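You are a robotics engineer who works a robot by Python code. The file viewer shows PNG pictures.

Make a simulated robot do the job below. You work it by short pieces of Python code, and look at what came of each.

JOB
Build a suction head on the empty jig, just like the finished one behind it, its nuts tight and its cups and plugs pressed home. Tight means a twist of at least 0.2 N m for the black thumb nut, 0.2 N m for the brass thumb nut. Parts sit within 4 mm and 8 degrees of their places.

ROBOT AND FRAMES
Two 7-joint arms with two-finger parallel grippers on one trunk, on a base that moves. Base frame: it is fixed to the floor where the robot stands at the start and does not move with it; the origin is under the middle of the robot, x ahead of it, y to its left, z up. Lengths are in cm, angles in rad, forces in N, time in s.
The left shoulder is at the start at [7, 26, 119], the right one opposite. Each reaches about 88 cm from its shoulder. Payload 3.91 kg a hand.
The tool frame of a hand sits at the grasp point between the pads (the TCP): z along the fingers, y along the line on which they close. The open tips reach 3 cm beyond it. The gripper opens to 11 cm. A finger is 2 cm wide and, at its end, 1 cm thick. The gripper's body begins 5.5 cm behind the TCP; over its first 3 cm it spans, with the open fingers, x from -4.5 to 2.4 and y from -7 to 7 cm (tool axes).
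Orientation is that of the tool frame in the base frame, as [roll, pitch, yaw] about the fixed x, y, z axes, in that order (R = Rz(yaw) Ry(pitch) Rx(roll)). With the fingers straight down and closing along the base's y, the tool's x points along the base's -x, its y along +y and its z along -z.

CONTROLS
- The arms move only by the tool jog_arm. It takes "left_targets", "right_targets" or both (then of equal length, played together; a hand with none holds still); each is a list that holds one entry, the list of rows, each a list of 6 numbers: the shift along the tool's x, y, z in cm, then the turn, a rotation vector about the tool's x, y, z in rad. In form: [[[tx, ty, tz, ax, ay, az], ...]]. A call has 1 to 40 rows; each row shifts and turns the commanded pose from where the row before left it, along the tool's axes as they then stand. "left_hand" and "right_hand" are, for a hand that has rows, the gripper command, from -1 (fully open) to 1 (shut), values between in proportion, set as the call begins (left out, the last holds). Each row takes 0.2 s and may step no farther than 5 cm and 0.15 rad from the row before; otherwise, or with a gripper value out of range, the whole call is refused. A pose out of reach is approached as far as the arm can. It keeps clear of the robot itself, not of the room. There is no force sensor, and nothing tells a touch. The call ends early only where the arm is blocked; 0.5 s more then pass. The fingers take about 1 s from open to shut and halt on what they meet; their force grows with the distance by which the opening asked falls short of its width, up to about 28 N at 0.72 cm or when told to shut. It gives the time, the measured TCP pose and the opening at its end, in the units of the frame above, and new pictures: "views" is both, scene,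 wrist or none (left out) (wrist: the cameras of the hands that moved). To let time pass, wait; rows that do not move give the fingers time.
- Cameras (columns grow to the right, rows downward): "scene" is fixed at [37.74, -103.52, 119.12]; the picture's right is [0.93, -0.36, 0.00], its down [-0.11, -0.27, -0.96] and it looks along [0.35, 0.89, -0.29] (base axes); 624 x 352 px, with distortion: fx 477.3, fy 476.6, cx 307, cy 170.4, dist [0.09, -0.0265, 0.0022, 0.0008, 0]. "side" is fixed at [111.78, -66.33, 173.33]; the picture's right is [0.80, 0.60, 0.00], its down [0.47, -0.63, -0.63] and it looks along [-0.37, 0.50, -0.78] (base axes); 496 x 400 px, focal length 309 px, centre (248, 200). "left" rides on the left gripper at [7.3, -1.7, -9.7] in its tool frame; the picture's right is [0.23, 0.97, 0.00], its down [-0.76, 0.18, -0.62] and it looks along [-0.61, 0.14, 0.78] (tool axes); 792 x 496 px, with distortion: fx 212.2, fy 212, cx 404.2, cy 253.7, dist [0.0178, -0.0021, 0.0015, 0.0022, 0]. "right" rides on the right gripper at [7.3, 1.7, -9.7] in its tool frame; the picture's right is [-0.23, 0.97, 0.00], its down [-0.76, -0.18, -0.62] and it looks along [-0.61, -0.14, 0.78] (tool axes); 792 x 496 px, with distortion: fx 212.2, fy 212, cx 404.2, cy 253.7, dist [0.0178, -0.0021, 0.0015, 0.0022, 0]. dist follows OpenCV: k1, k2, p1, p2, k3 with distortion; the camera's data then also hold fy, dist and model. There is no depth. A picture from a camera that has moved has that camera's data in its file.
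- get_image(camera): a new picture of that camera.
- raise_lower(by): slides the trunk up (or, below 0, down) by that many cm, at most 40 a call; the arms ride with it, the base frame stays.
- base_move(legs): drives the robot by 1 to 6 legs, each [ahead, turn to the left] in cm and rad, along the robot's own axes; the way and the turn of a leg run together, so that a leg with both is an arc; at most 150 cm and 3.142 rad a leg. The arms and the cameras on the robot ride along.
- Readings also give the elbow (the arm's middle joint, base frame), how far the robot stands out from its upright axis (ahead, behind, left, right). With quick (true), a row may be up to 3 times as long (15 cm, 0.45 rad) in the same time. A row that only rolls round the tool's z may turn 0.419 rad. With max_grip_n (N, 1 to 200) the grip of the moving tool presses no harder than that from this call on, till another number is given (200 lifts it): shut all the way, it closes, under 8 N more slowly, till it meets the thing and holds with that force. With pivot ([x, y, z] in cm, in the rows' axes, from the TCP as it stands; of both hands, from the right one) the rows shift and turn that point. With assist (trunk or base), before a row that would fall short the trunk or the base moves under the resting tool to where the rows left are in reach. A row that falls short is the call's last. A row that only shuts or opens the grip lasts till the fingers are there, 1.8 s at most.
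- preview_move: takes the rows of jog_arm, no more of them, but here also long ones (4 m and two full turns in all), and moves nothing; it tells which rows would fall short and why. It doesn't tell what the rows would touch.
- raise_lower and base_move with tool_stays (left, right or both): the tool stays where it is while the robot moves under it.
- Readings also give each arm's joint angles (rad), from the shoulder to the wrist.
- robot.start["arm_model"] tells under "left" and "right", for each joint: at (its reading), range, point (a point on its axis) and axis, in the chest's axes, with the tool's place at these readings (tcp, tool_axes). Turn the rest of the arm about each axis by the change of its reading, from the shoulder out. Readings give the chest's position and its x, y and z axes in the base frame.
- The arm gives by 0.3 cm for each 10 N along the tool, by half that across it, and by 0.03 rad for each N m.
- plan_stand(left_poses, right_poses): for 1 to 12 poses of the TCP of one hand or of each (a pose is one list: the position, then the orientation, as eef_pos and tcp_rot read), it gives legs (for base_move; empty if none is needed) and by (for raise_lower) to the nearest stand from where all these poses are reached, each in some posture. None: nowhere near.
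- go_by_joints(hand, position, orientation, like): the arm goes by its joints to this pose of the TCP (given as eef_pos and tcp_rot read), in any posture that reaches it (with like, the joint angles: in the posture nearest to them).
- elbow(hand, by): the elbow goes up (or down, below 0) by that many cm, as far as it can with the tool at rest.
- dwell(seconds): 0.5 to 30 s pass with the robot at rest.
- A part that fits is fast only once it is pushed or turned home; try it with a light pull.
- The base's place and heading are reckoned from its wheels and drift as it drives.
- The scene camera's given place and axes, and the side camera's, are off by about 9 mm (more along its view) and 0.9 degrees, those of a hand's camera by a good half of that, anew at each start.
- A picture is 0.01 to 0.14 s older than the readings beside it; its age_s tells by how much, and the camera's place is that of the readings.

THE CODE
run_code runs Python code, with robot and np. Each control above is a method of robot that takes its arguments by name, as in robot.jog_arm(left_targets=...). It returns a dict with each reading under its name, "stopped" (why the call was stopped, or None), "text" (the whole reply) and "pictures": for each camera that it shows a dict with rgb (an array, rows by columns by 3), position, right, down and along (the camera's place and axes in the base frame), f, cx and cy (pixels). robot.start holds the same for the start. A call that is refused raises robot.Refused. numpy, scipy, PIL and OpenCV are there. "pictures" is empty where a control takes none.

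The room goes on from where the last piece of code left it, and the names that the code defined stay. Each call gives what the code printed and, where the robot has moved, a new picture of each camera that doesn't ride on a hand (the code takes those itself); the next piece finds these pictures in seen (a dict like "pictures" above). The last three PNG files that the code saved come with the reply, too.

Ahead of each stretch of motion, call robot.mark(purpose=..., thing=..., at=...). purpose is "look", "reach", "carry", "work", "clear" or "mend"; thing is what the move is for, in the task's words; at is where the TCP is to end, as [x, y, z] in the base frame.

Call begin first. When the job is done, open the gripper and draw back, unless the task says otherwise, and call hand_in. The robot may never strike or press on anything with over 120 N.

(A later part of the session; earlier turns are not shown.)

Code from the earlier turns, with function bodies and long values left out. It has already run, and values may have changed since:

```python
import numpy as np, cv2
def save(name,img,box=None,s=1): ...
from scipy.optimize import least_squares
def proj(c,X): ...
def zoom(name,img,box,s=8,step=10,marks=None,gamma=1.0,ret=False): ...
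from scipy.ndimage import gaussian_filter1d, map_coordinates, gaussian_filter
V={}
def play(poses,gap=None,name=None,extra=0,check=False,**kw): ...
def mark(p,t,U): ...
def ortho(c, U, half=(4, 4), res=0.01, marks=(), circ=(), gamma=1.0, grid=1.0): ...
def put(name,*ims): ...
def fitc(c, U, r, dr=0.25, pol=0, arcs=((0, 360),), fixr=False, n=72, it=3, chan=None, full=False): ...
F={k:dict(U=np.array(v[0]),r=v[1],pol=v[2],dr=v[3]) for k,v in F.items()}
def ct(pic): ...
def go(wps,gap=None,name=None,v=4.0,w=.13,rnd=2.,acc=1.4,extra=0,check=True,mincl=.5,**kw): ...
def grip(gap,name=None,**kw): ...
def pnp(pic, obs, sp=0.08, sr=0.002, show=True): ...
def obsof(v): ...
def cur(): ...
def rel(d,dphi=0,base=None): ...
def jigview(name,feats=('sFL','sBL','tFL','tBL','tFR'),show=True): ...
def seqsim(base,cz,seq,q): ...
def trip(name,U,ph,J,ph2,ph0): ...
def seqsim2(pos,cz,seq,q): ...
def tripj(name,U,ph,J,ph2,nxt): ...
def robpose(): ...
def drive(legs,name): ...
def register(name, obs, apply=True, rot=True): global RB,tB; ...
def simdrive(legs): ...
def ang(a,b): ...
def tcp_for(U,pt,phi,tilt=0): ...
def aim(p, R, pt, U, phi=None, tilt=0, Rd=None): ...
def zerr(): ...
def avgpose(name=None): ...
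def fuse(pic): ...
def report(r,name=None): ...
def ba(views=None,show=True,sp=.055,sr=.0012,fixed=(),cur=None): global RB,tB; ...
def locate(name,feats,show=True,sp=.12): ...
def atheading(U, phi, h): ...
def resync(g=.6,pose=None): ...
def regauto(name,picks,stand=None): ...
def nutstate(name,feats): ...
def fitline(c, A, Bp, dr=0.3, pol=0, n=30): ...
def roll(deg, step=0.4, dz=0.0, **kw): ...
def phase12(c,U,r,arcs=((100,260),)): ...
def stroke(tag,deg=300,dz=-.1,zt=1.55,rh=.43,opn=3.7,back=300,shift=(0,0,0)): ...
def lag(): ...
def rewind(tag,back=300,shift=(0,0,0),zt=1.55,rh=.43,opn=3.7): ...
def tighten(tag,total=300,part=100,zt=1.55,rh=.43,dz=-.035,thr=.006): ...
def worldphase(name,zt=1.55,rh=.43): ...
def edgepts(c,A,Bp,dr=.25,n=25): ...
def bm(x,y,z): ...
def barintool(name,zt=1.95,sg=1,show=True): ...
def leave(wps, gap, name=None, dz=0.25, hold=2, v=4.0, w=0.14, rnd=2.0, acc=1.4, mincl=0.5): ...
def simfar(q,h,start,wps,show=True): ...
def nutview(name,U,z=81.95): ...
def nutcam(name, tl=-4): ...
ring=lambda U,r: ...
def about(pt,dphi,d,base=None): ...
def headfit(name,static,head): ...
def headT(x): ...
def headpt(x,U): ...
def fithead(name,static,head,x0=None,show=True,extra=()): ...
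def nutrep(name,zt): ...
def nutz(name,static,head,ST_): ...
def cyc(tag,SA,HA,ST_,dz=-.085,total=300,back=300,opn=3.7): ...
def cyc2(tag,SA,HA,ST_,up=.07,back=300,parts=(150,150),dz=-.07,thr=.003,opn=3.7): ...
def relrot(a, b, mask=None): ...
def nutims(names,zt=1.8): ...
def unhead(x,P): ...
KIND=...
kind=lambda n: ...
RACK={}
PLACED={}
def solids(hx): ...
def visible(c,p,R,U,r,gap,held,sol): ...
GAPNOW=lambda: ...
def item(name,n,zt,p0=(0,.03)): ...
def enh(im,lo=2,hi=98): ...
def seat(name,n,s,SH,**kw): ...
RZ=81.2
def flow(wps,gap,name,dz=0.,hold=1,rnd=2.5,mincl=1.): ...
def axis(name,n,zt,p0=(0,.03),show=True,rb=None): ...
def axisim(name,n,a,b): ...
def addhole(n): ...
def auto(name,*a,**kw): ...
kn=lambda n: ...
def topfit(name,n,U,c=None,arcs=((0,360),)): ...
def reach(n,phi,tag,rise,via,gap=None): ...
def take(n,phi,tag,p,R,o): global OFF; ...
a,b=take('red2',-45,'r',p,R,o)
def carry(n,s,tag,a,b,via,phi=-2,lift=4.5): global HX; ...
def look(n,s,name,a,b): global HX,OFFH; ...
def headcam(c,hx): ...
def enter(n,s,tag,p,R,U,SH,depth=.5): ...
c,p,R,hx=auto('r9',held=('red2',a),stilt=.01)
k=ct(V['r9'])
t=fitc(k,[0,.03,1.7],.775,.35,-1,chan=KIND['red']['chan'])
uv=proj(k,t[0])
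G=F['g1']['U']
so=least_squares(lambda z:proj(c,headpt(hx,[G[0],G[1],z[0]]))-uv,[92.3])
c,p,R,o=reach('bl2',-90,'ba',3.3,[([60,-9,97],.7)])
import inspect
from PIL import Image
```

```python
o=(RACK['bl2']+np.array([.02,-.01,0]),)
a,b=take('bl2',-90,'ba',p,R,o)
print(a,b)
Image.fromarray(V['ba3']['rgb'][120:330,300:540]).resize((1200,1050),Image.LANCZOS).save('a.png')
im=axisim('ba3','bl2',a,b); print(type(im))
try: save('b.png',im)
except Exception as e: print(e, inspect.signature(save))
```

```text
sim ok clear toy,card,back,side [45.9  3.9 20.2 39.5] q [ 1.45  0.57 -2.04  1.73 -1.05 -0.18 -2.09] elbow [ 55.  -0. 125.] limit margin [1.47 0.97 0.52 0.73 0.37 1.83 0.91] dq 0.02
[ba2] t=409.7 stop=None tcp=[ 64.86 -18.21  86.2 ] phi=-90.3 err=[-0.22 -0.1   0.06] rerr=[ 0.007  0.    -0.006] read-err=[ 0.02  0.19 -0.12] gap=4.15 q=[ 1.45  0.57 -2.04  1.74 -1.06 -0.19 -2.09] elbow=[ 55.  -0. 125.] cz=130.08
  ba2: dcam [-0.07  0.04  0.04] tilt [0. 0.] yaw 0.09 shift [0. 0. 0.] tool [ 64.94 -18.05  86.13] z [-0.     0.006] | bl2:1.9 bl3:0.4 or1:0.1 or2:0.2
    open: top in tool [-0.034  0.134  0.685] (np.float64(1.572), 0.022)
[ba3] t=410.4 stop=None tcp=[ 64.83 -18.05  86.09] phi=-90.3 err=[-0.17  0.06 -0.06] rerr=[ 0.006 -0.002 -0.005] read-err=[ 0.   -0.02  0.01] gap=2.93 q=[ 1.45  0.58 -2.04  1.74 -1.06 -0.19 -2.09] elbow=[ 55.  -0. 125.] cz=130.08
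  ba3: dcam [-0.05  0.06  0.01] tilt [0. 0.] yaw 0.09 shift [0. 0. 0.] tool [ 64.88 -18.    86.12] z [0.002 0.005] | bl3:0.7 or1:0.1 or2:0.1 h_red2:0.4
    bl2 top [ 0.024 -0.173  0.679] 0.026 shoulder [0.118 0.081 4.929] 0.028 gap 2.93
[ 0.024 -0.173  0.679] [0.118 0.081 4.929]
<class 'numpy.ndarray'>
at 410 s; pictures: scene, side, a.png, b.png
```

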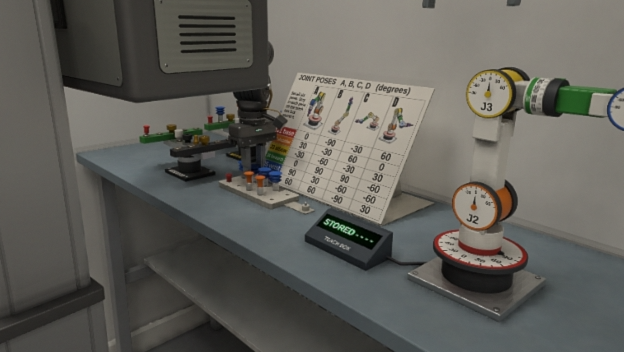

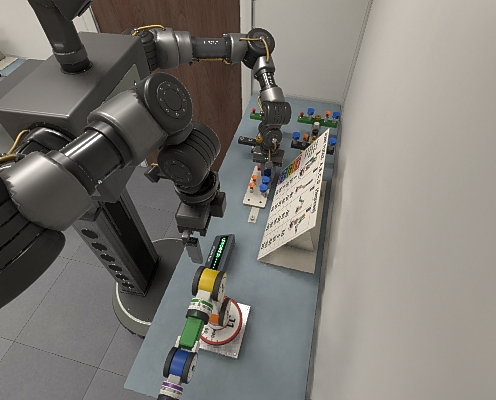

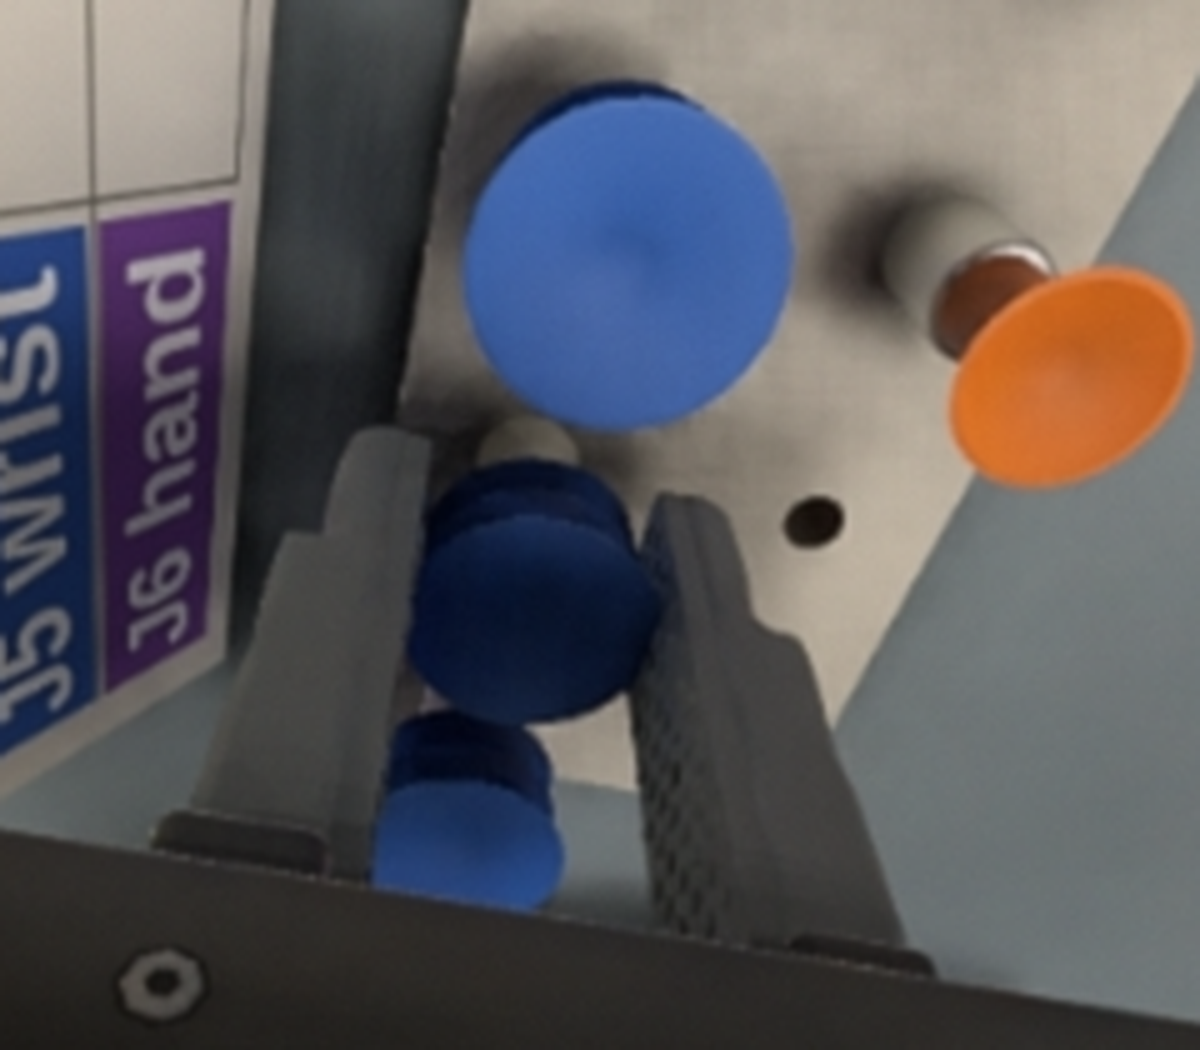

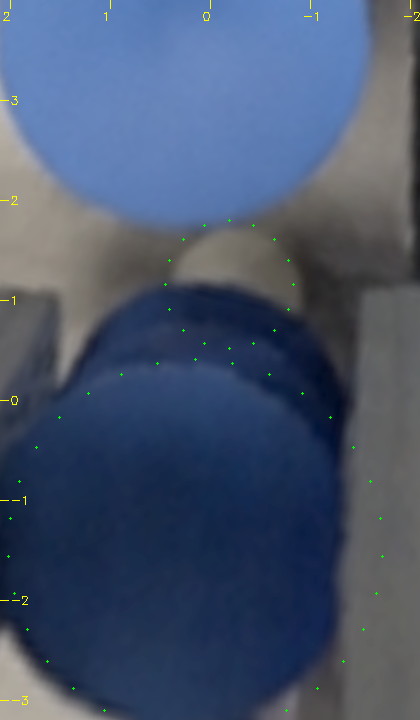

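```python
k=ct(V['ba3'])
i1=ortho(k,[0,0,.68],half=(2.2,2.2),res=.007,gamma=.5,circ=[(np.array([0,.03,.68]),1.55)])
i2=ortho(k,[0,0,4.93],half=(2.2,2.2),res=.007,gamma=.7,circ=[(b,.75)])
save('a.png',np.hstack([i1,i2]))
```

```text
at 410 s; pictures: a.png
```

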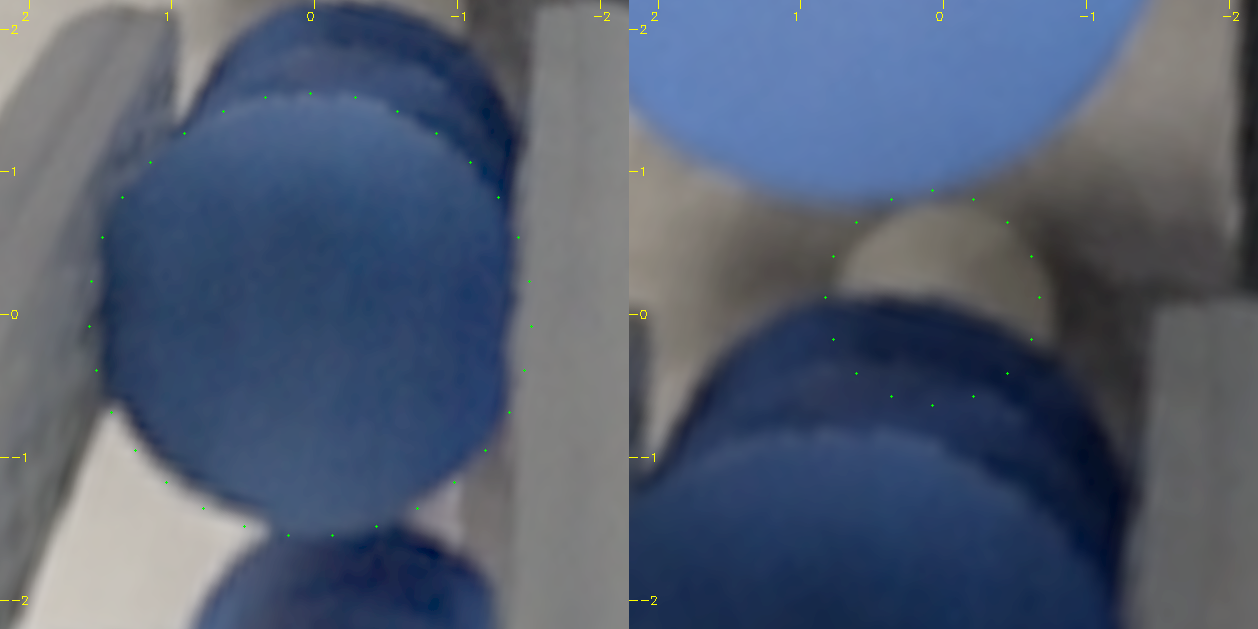

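```python
_axis0=axis
def axis(name,n,zt,p0=(0,.03),show=True,rb=None):
    K=kind(n)
    if n[:2] not in('bl','or'): return _axis0(name,n,zt,p0,show,rb)
    k=ct(V[name]);h=K['top']-RZ
    if n[:2]=='bl':
        a1=fitc(k,[p0[0],.03,zt],1.53,.2,-1,arcs=((-35,35),),fixr=True)
        a2=fitc(k,[p0[0],.03,zt],1.53,.2,-1,chan=(-1,0,1),arcs=((115,245),),fixr=True)
        A=np.array([a1[0][0],.03,zt]);ex=(a1[0][:2].round(3),a1[2],a2[0][:2].round(3),a2[2])
    else:
        a1=fitc(k,[p0[0],.03,zt],K['r'],.25,-1,chan=K['chan'],arcs=((115,245),(-50,50)),fixr=True);A=a1[0];ex=(a1[0][:2].round(3),a1[2])
    b=fitc(k,[A[0],0,zt+h],.74,.2,0,arcs=((-75,-15),(15,75)),fixr=True)
    if show: print('   ',n,'top',ex,'shoulder',b[0].round(3),b[2],'gap',GAPNOW())
    return A,b[0]
a,b=axis('ba3','bl2',.68)
b=np.array([.02,-.01,4.93]);a=np.array([0,.03,.68])
c,p,R,hx,U,a2,b2=carry('bl2','g2','ba',a,b,[((63.3,-16,98.),.25),((58.5,-3,99.4),.75)],lift=6.5)
k=ct(V['ba4'])
i1=ortho(k,[0,0,.68],half=(2.2,2.2),res=.008,gamma=.5,circ=[(a2,1.53)])
i2=ortho(k,[.8,0,4.93],half=(2.2,2.2),res=.008,gamma=.7,circ=[(b2,.74)])
put('a.png',i1,i2);save('b.png',V['ba4'],(250,60,600,330),3.5)
```

```text
bl2 top (array([0.027, 0.061]), 0.01, array([0.045, 0.003]), 0.008) shoulder [ 0.031 -0.002  4.93 ] 0.006 gap 2.93
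sim ok clear toy,card,back,side [46.   4.4 20.3 24. ] q [ 1.71  1.32 -2.01  1.75 -1.27 -0.02 -1.27] elbow [ 33.  16. 130.] limit margin [1.21 0.98 0.53 0.47 0.14 1.83 0.92] dq 0.08
[ba4] t=414.2 stop=None tcp=[55.19 11.01 96.83] phi=-2.5 err=[-0.    0.16  0.05] rerr=[ 0.006  0.002 -0.009] read-err=[-0.18  0.    0.02] gap=2.93 q=[ 1.68  1.31 -2.    1.74 -1.24 -0.03 -1.28] elbow=[ 33.  15. 131.] cz=131.15
  ba4: dcam [-0.01 -0.13 -0.07] tilt [ 0.005 -0.006] yaw 0.04 shift [ 0.09  0.07 -0.  ] tool [55.25 11.05 96.81] z [-0.001  0.006] | sBL:0.2 sBR:0.2 or1:0.1 b1:0.3 b2:0.1 b3:0.1 b4:0.2 g3:0.9 nB:0.3 nR:0.5 nL:0.6
    bl2 top (array([0.02 , 0.054]), 0.011, array([0.004, 0.039]), 0.012) shoulder [ 0.009 -0.007  4.93 ] 0.006 gap 2.93
    socket model [55.242 11.145 90.165] hole [0.099 0.017] 0.004 rim [0.01 0.03] 0.01 zerr 0.06
at 414 s; pictures: scene, side, a.png, b.png
```

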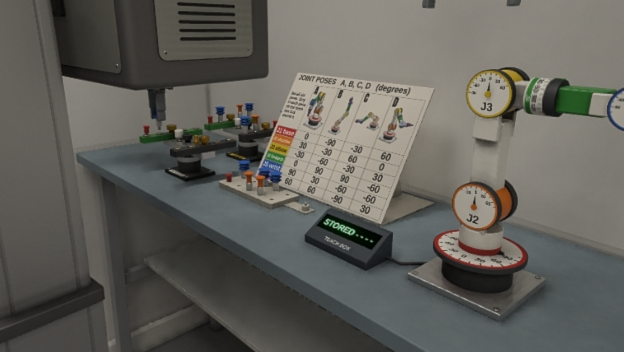

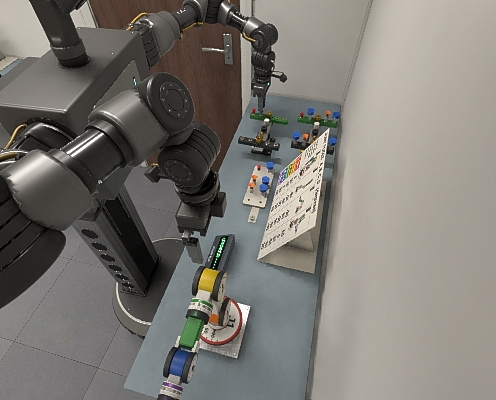

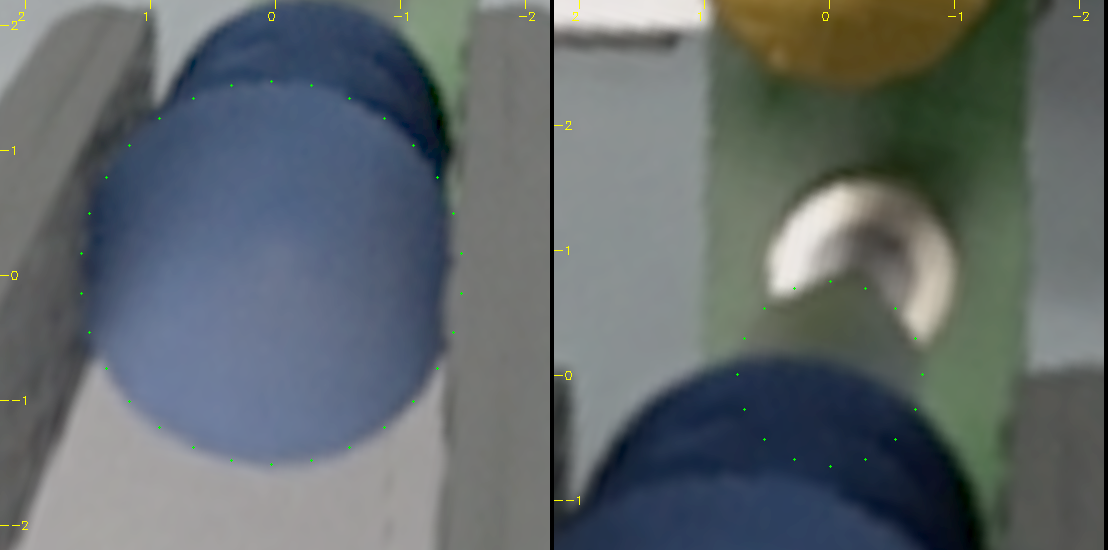

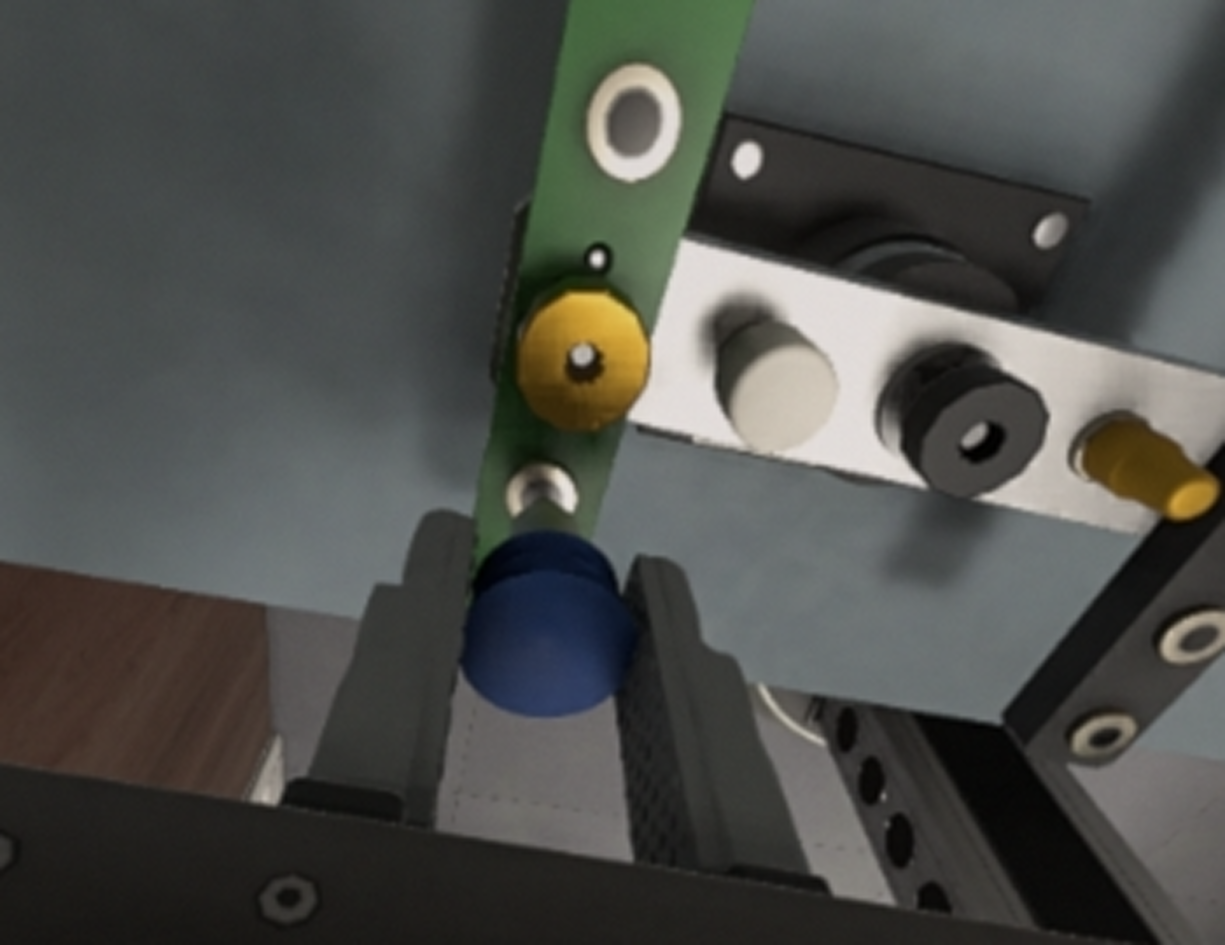

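```python
SH=np.array([.012,-.005,4.93]);U2=U+[.01,.03,-.03]
c,p,R,hx,d,load=enter('bl2','g2','ba',p,R,U2,SH,depth=.55)
a3,b3=axis('ba5','bl2',.68)
save('b.png',V['ba5'],(250,60,600,330),3.)
zoom('a.png',robot.get_image(camera='scene')['pictures']['scene'],(125,85,225,185),s=8)
```

```text
err [ 0.008 -0.089  0.797]
[ba5] t=415.3 stop=None tcp=[55.15 11.04 95.46] phi=-2.5 err=[-0.04  0.12  0.03] rerr=[ 0.007  0.001 -0.009] read-err=[-0.08  0.06  0.01] gap=2.93 q=[ 1.64  1.3  -2.01  1.72 -1.2  -0.04 -1.29] elbow=[ 34.  16. 131.] cz=131.25
  ba5: dcam [ 0.01 -0.08 -0.01] tilt [ 0.009 -0.007] yaw -0.02 shift [ 0.09  0.09 -0.  ] tool [55.19 11.07 95.42] z [-0.001  0.007] | sBL:0.2 sBR:0.1 b1:0.3 b2:0.0 b3:0.1 b4:0.2 g3:0.7 nB:0.6 nR:0.4 nL:0.5
   shoulder over socket [-0.05 -0.03  0.29] zerr 0.04 cmd z 95.43 pnp-cmd [-0.    0.15 -0.01]
    load -0.05
    bl2 top (array([0.022, 0.052]), 0.014, array([0.02 , 0.049]), 0.013) shoulder [ 0.068 -0.065  4.93 ] 0.012 gap 2.93
at 415 s; pictures: scene, side, b.png, a.png
```

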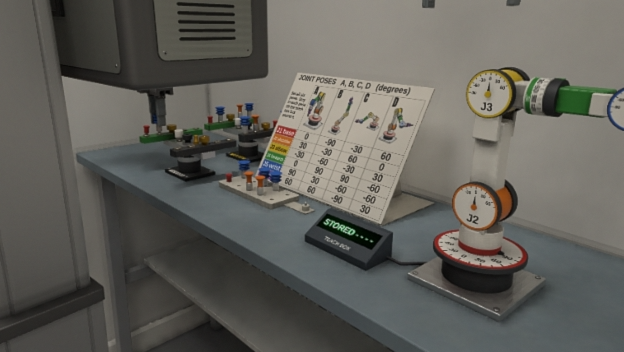

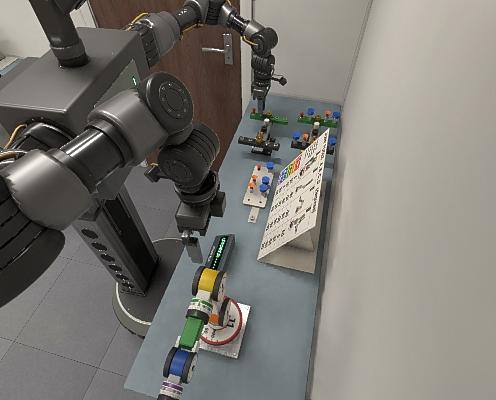

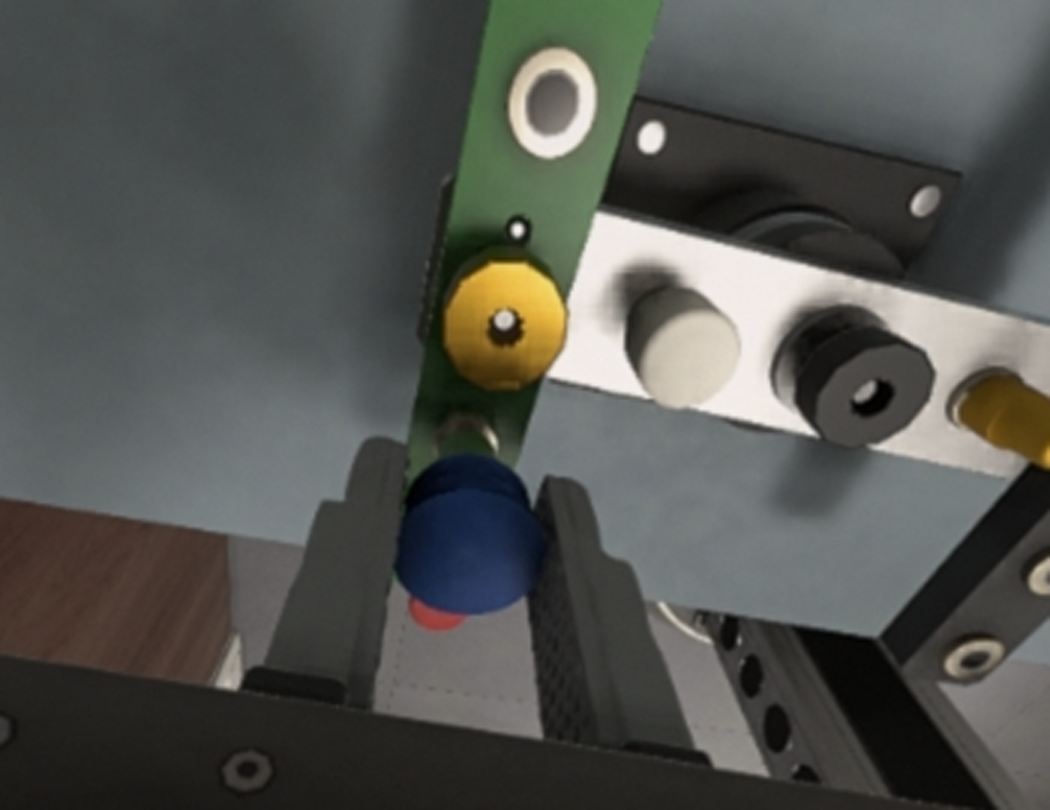

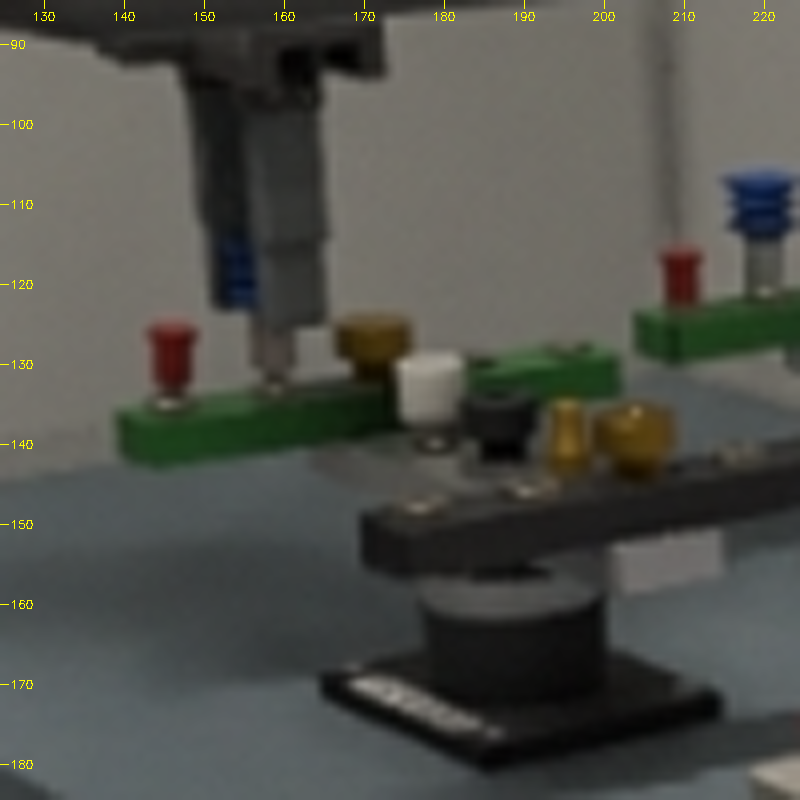

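```python
mark('work','blue cup',cur()[0]-[0,0,.4])
play([rel([.02,.02,-.15]),rel([.03,.03,-.3])],name='ba6')
c,p,R,hx,d=seat('ba6','bl2','g2',SH)
a3,b3=axis('ba6','bl2',.68)
save('b.png',V['ba6'],(250,60,600,330),3.)
zoom('a.png',robot.get_image(camera='scene')['pictures']['scene'],(125,85,225,185),s=8)
```

```text
[ba6] t=416.1 stop=None tcp=[55.21 11.   95.1 ] phi=-2.4 err=[-0.01  0.04 -0.02] rerr=[ 0.005  0.001 -0.008] read-err=[-0.12  0.16 -0.  ] gap=2.93 q=[ 1.63  1.3  -2.01  1.72 -1.19 -0.04 -1.29] elbow=[ 34.  15. 131.] cz=131.25
  ba6: dcam [-0.03 -0.02 -0.05] tilt [ 0.008 -0.007] yaw -0.03 shift [ 0.09  0.07 -0.01] tool [55.19 11.12 95.13] z [-0.001  0.005] | sBL:0.2 sBR:0.1 b1:0.3 b2:0.0 b3:0.3 g3:0.4 nB:0.9 nR:0.4 nL:0.8
   shoulder over socket [-0.05  0.02  0.02] zerr -0.03 cmd z 95.13 pnp-cmd [-0.03  0.16  0.01]
    bl2 top (array([0.023, 0.049]), 0.005, array([0.014, 0.035]), 0.008) shoulder [ 0.361 -0.101  4.93 ] 0.013 gap 2.93
at 416 s; pictures: scene, side, b.png, a.png
```

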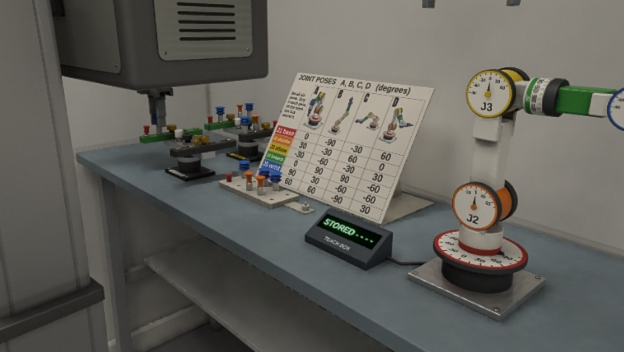

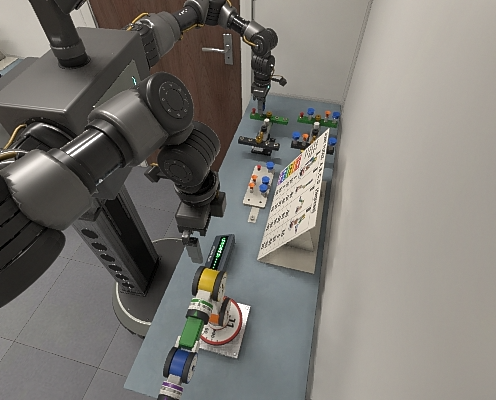

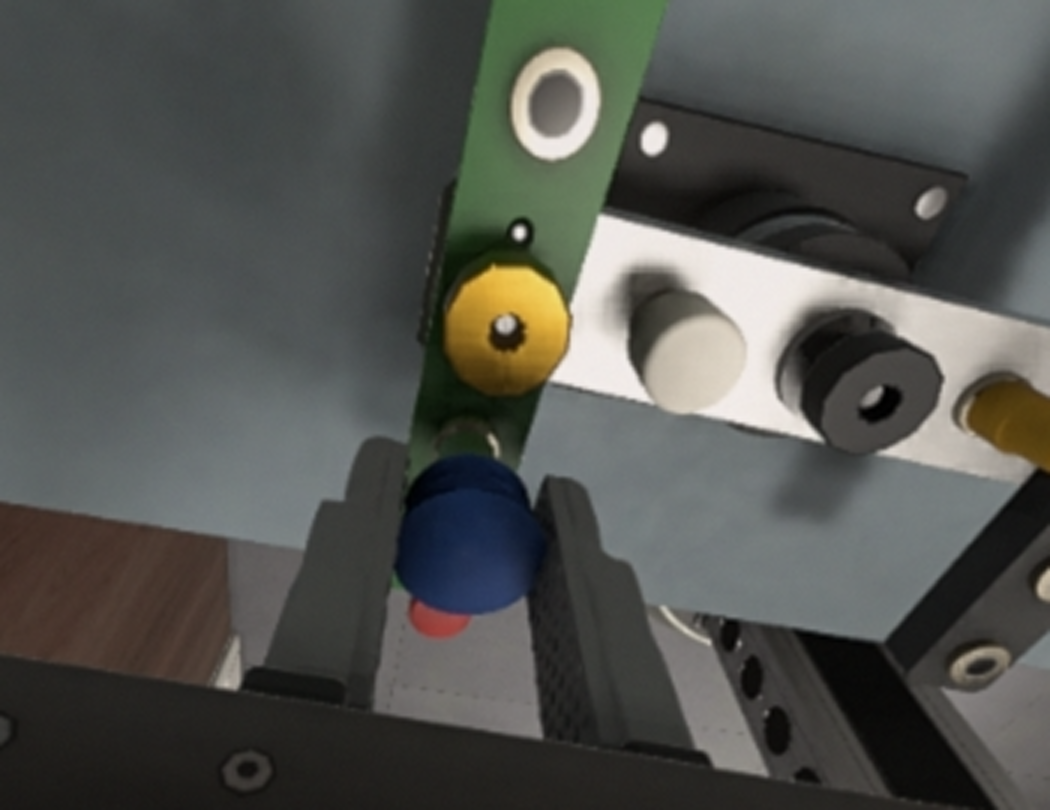

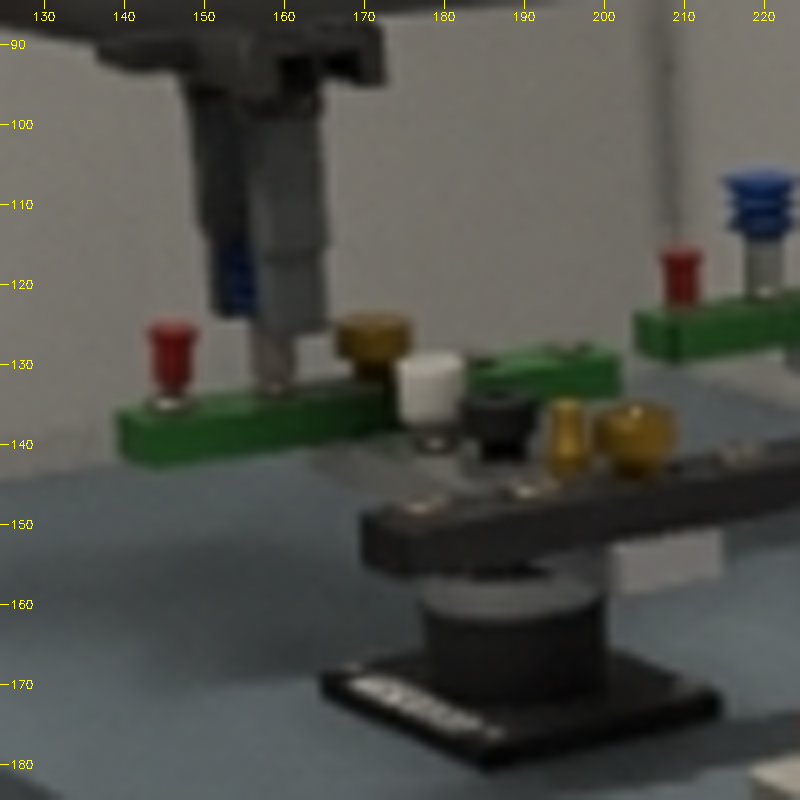

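```python
play([rel([.01,.01,-.13]),rel([.01,.02,-.26])],name='ba7')
c,p,R,hx,d=seat('ba7','bl2','g2',SH)
a3,b3=axis('ba7','bl2',.68)
save('b.png',V['ba7'],(250,60,600,330),3.)
zoom('a.png',robot.get_image(camera='scene')['pictures']['scene'],(125,85,225,185),s=8)
```

```text
[ba7] t=416.6 stop=None tcp=[55.15 11.07 94.87] phi=-2.5 err=[-0.08  0.09  0.  ] rerr=[ 0.006  0.001 -0.008] read-err=[-0.04 -0.08  0.08] gap=2.93 q=[ 1.63  1.3  -2.02  1.72 -1.18 -0.04 -1.29] elbow=[ 34.  15. 130.] cz=131.25
  ba7: dcam [-0.07 -0.05 -0.04] tilt [ 0.008 -0.008] yaw -0.04 shift [ 0.09  0.06 -0.  ] tool [55.19 11.11 94.91] z [-0.     0.007] | sBL:0.2 sBR:0.1 b1:0.4 b2:0.0 b3:0.3 g3:0.4 nB:0.8 nR:0.5 nL:0.8
   shoulder over socket [-0.05  0.03 -0.21] zerr 0.04 cmd z 94.87 pnp-cmd [-0.04  0.13  0.04]
    bl2 top (array([0.019, 0.053]), 0.01, array([0.014, 0.029]), 0.008) shoulder [ 0.248 -0.108  4.93 ] 0.011 gap 2.93
at 417 s; pictures: scene, side, b.png, a.png
```

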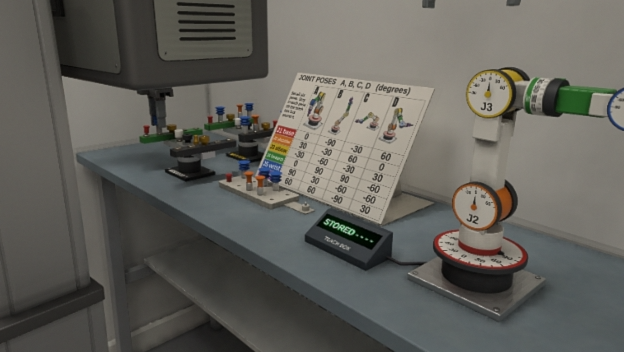

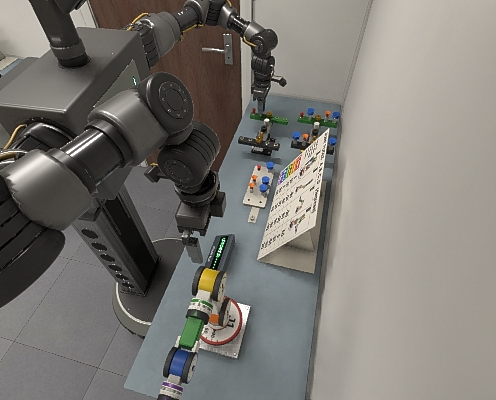

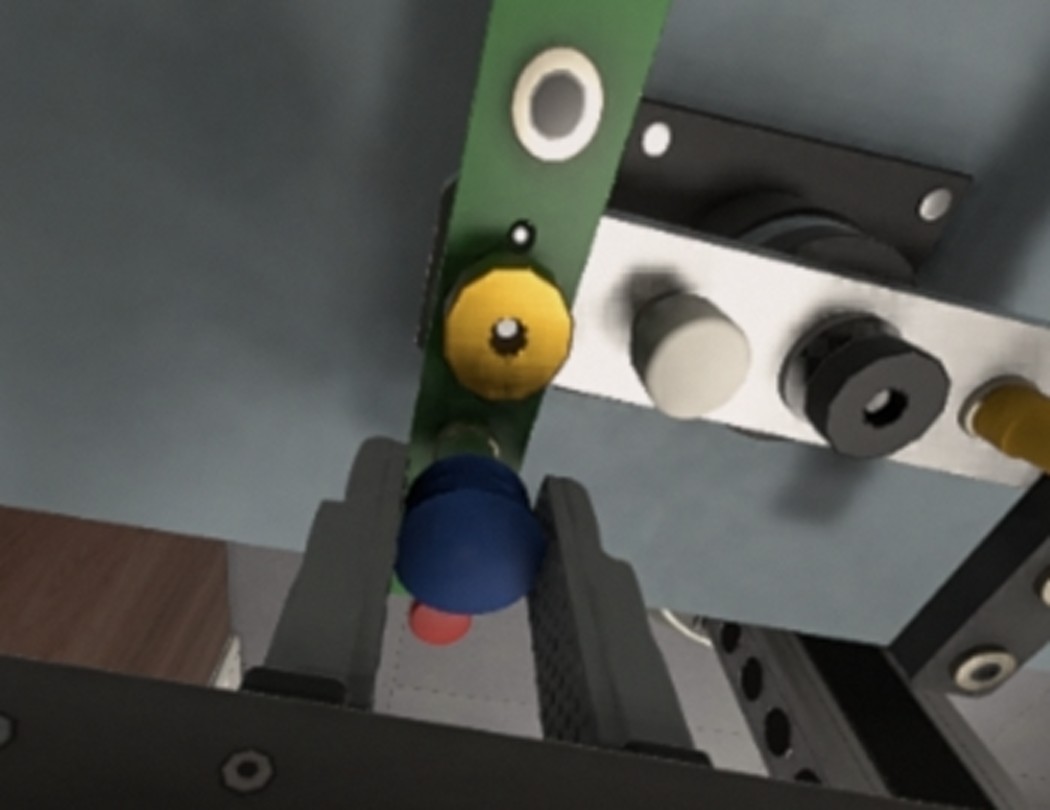

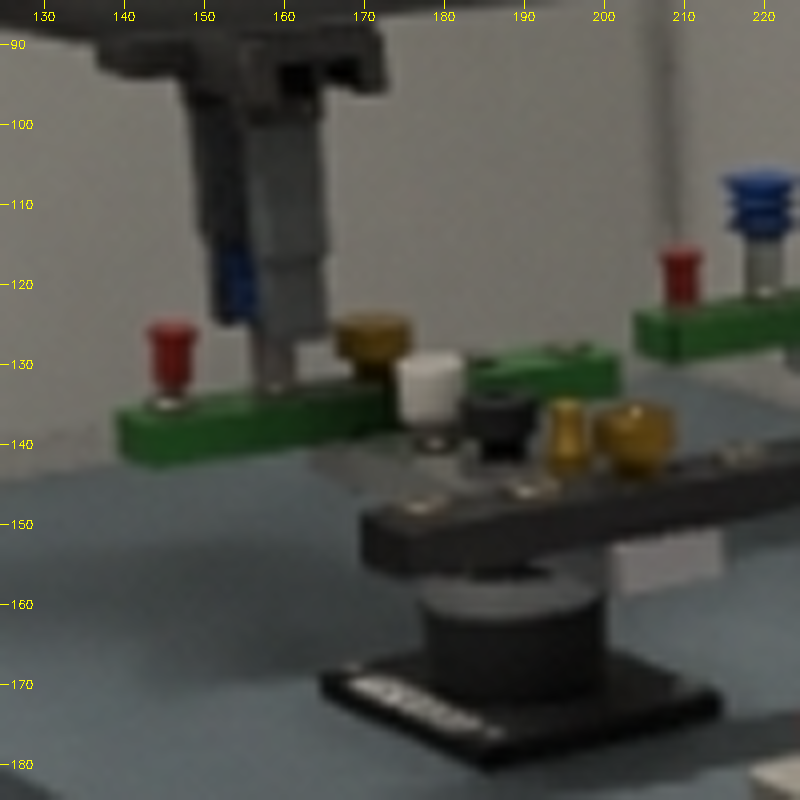

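```python
SC={}
def scn(name,n=4):
    SC[name]=np.mean([robot.get_image(camera='scene')['pictures']['scene']['rgb'].astype(np.float32) for _ in range(n)],0);return SC[name]
def shift(a,b,box):
    x0,y0,x1,y1=box;A=SC[a][y0-4:y1+4,x0-4:x1+4];Bm=SC[b][y0-4:y1+4,x0-4:x1+4]
    yy,xx=np.mgrid[4:4+y1-y0,4:4+x1-x0].astype(float)
    def f(p):
        s=np.stack([map_coordinates(Bm[...,j],[yy+p[1],xx+p[0]],order=3,mode='nearest') for j in range(3)],-1)
        return (s*p[2]+p[3]-A[4:-4,4:-4]).ravel()
    return least_squares(f,[0.01,0.01,1,0],diff_step=None,x_scale=[1,1,.1,5],loss='soft_l1',f_scale=4).x[:2]
BOX=dict(gF=(137,136,151,146),gB=(190,125,205,136),bF=(167,146,185,160),bB=(208,146,225,153),red=(141,122,151,133),jig=(165,163,215,182))
def shifts(a,b): print('   shift px',a,'->',b,{k:shift(a,b,v).round(2).tolist() for k,v in BOX.items()})
scn('ba7')
play([rel([0,0,-.1]),rel([0,.01,-.2])],name='ba8')
c,p,R,hx,d=seat('ba8','bl2','g2',SH)
a3,b3=axis('ba8','bl2',.68)
scn('ba8');shifts('ba7','ba8')
save('b.png',V['ba8'],(250,60,600,330),3.)
zoom('a.png',robot.get_image(camera='scene')['pictures']['scene'],(125,85,225,185),s=8)
```

```text
[ba8] t=417.3 stop=None tcp=[55.19 11.13 95.02] phi=-2.5 err=[-0.04  0.14  0.35] rerr=[ 0.     0.002 -0.009] read-err=[-0.07 -0.11 -0.06] gap=2.93 q=[ 1.62  1.3  -2.02  1.71 -1.18 -0.04 -1.3 ] elbow=[ 34.  15. 130.] cz=131.18
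  ba8: dcam [-0.07 -0.1   0.04] tilt [ 0.005 -0.007] yaw -0.14 shift [ 0.09  0.06 -0.  ] tool [55.2  11.16 94.89] z [-0.001  0.001] | sBL:0.1 sBR:0.1 b1:0.4 b2:0.0 b3:0.4 g3:0.4 nB:0.8 nR:0.5 nL:0.9
   shoulder over socket [-0.06  0.02 -0.2 ] zerr 0.32 cmd z 94.67 pnp-cmd [-0.03  0.17  0.23]
    bl2 top (array([0.024, 0.055]), 0.011, array([0.007, 0.037]), 0.009) shoulder [ 0.269 -0.147  4.93 ] 0.011 gap 2.93
   shift px ba7 -> ba8 {'gF': [0.01, 0.01], 'gB': [0.01, 0.01], 'bF': [-0.01, 0.01], 'bB': [0.01, 0.03], 'red': [0.01, 0.01], 'jig': [0.0, 0.0]}
at 417 s; pictures: scene, side, b.png, a.png
```

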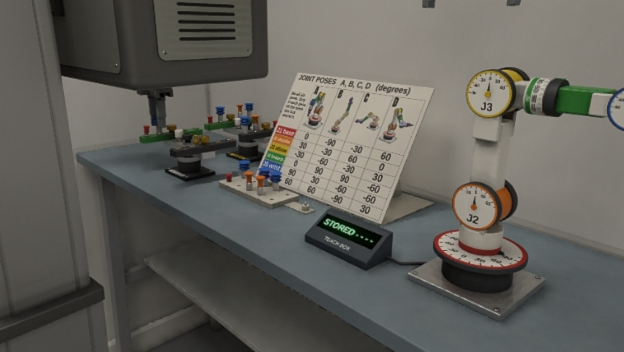

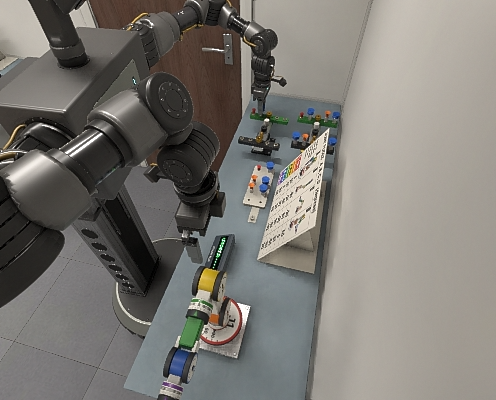

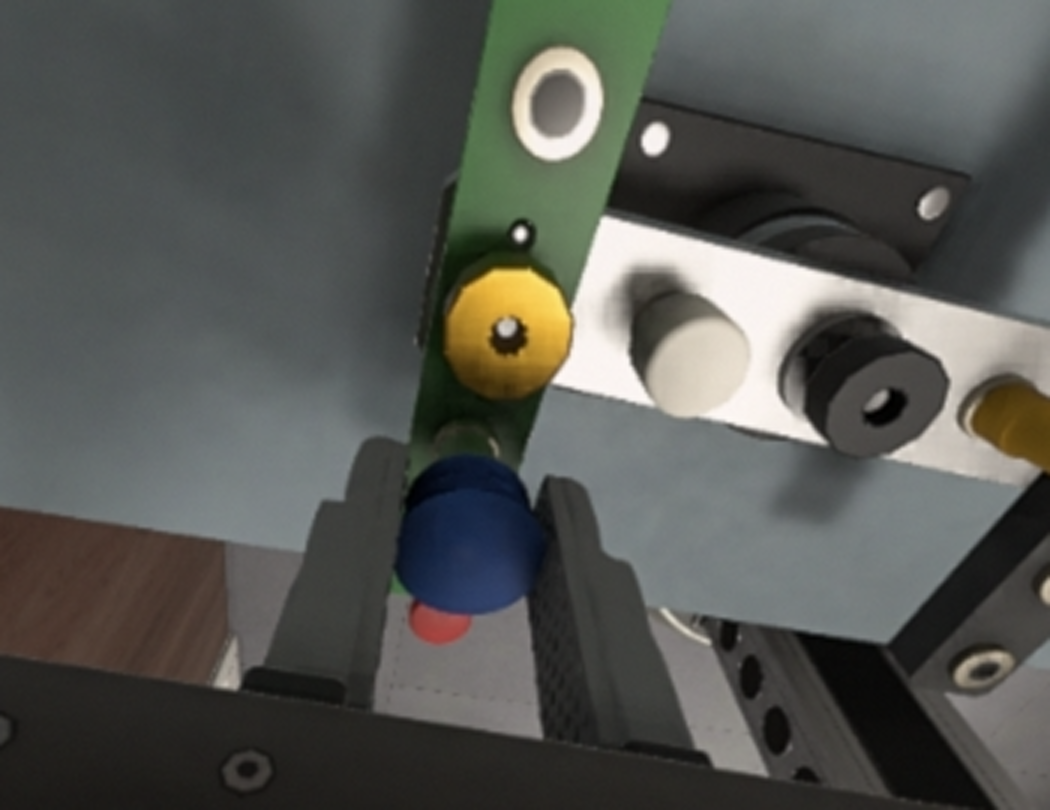

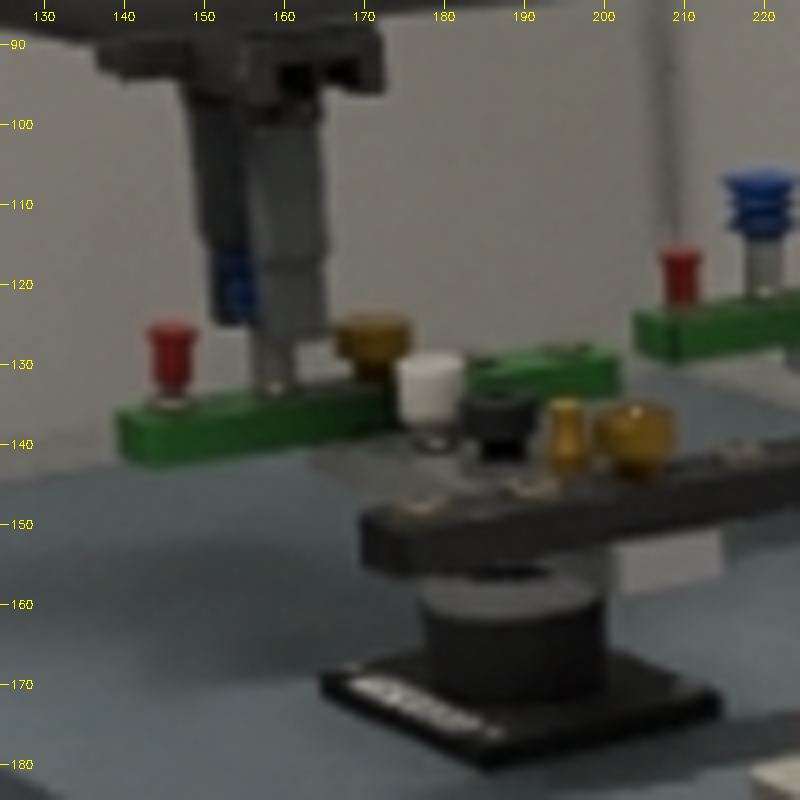

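```python
play([rel([0,0,.25]),rel([0,0,.55])],name='ba9')
c,p,R,hx,d=seat('ba9','bl2','g2',SH)
a3,b3=axis('ba9','bl2',.68)
scn('ba9');shifts('ba8','ba9')
save('b.png',V['ba9'],(250,60,600,330),3.)
zoom('a.png',robot.get_image(camera='scene')['pictures']['scene'],(125,85,225,185),s=8)
```

```text
[ba9] t=417.8 stop=None tcp=[55.13 11.02 94.97] phi=-2.5 err=[-0.1   0.03 -0.25] rerr=[ 0.     0.004 -0.009] read-err=[-0.11  0.03 -0.01] gap=2.93 q=[ 1.63  1.3  -2.01  1.71 -1.19 -0.04 -1.3 ] elbow=[ 34.  15. 130.] cz=131.29
  ba9: dcam [-0.04 -0.08 -0.15] tilt [ 0.017 -0.006] yaw -0.21 shift [ 0.08  0.06 -0.01] tool [55.22 11.1  95.03] z [-0.003 -0.   ] | sBL:0.2 sBR:0.2 b1:0.2 b2:0.1 b3:0.2 g3:0.3 nB:0.8 nR:0.5 nL:0.9
   shoulder over socket [-0.06  0.03 -0.2 ] zerr -0.25 cmd z 95.22 pnp-cmd [-0.01  0.12 -0.19]
    bl2 top (array([0.023, 0.057]), 0.011, array([0.004, 0.025]), 0.008) shoulder [ 0.148 -0.085  4.93 ] 0.026 gap 2.93
   shift px ba8 -> ba9 {'gF': [0.12, -0.2], 'gB': [0.05, -0.04], 'bF': [0.01, 0.05], 'bB': [-0.0, 0.27], 'red': [0.15, -0.47], 'jig': [0.0, 0.0]}
at 418 s; pictures: scene, side, b.png, a.png
```

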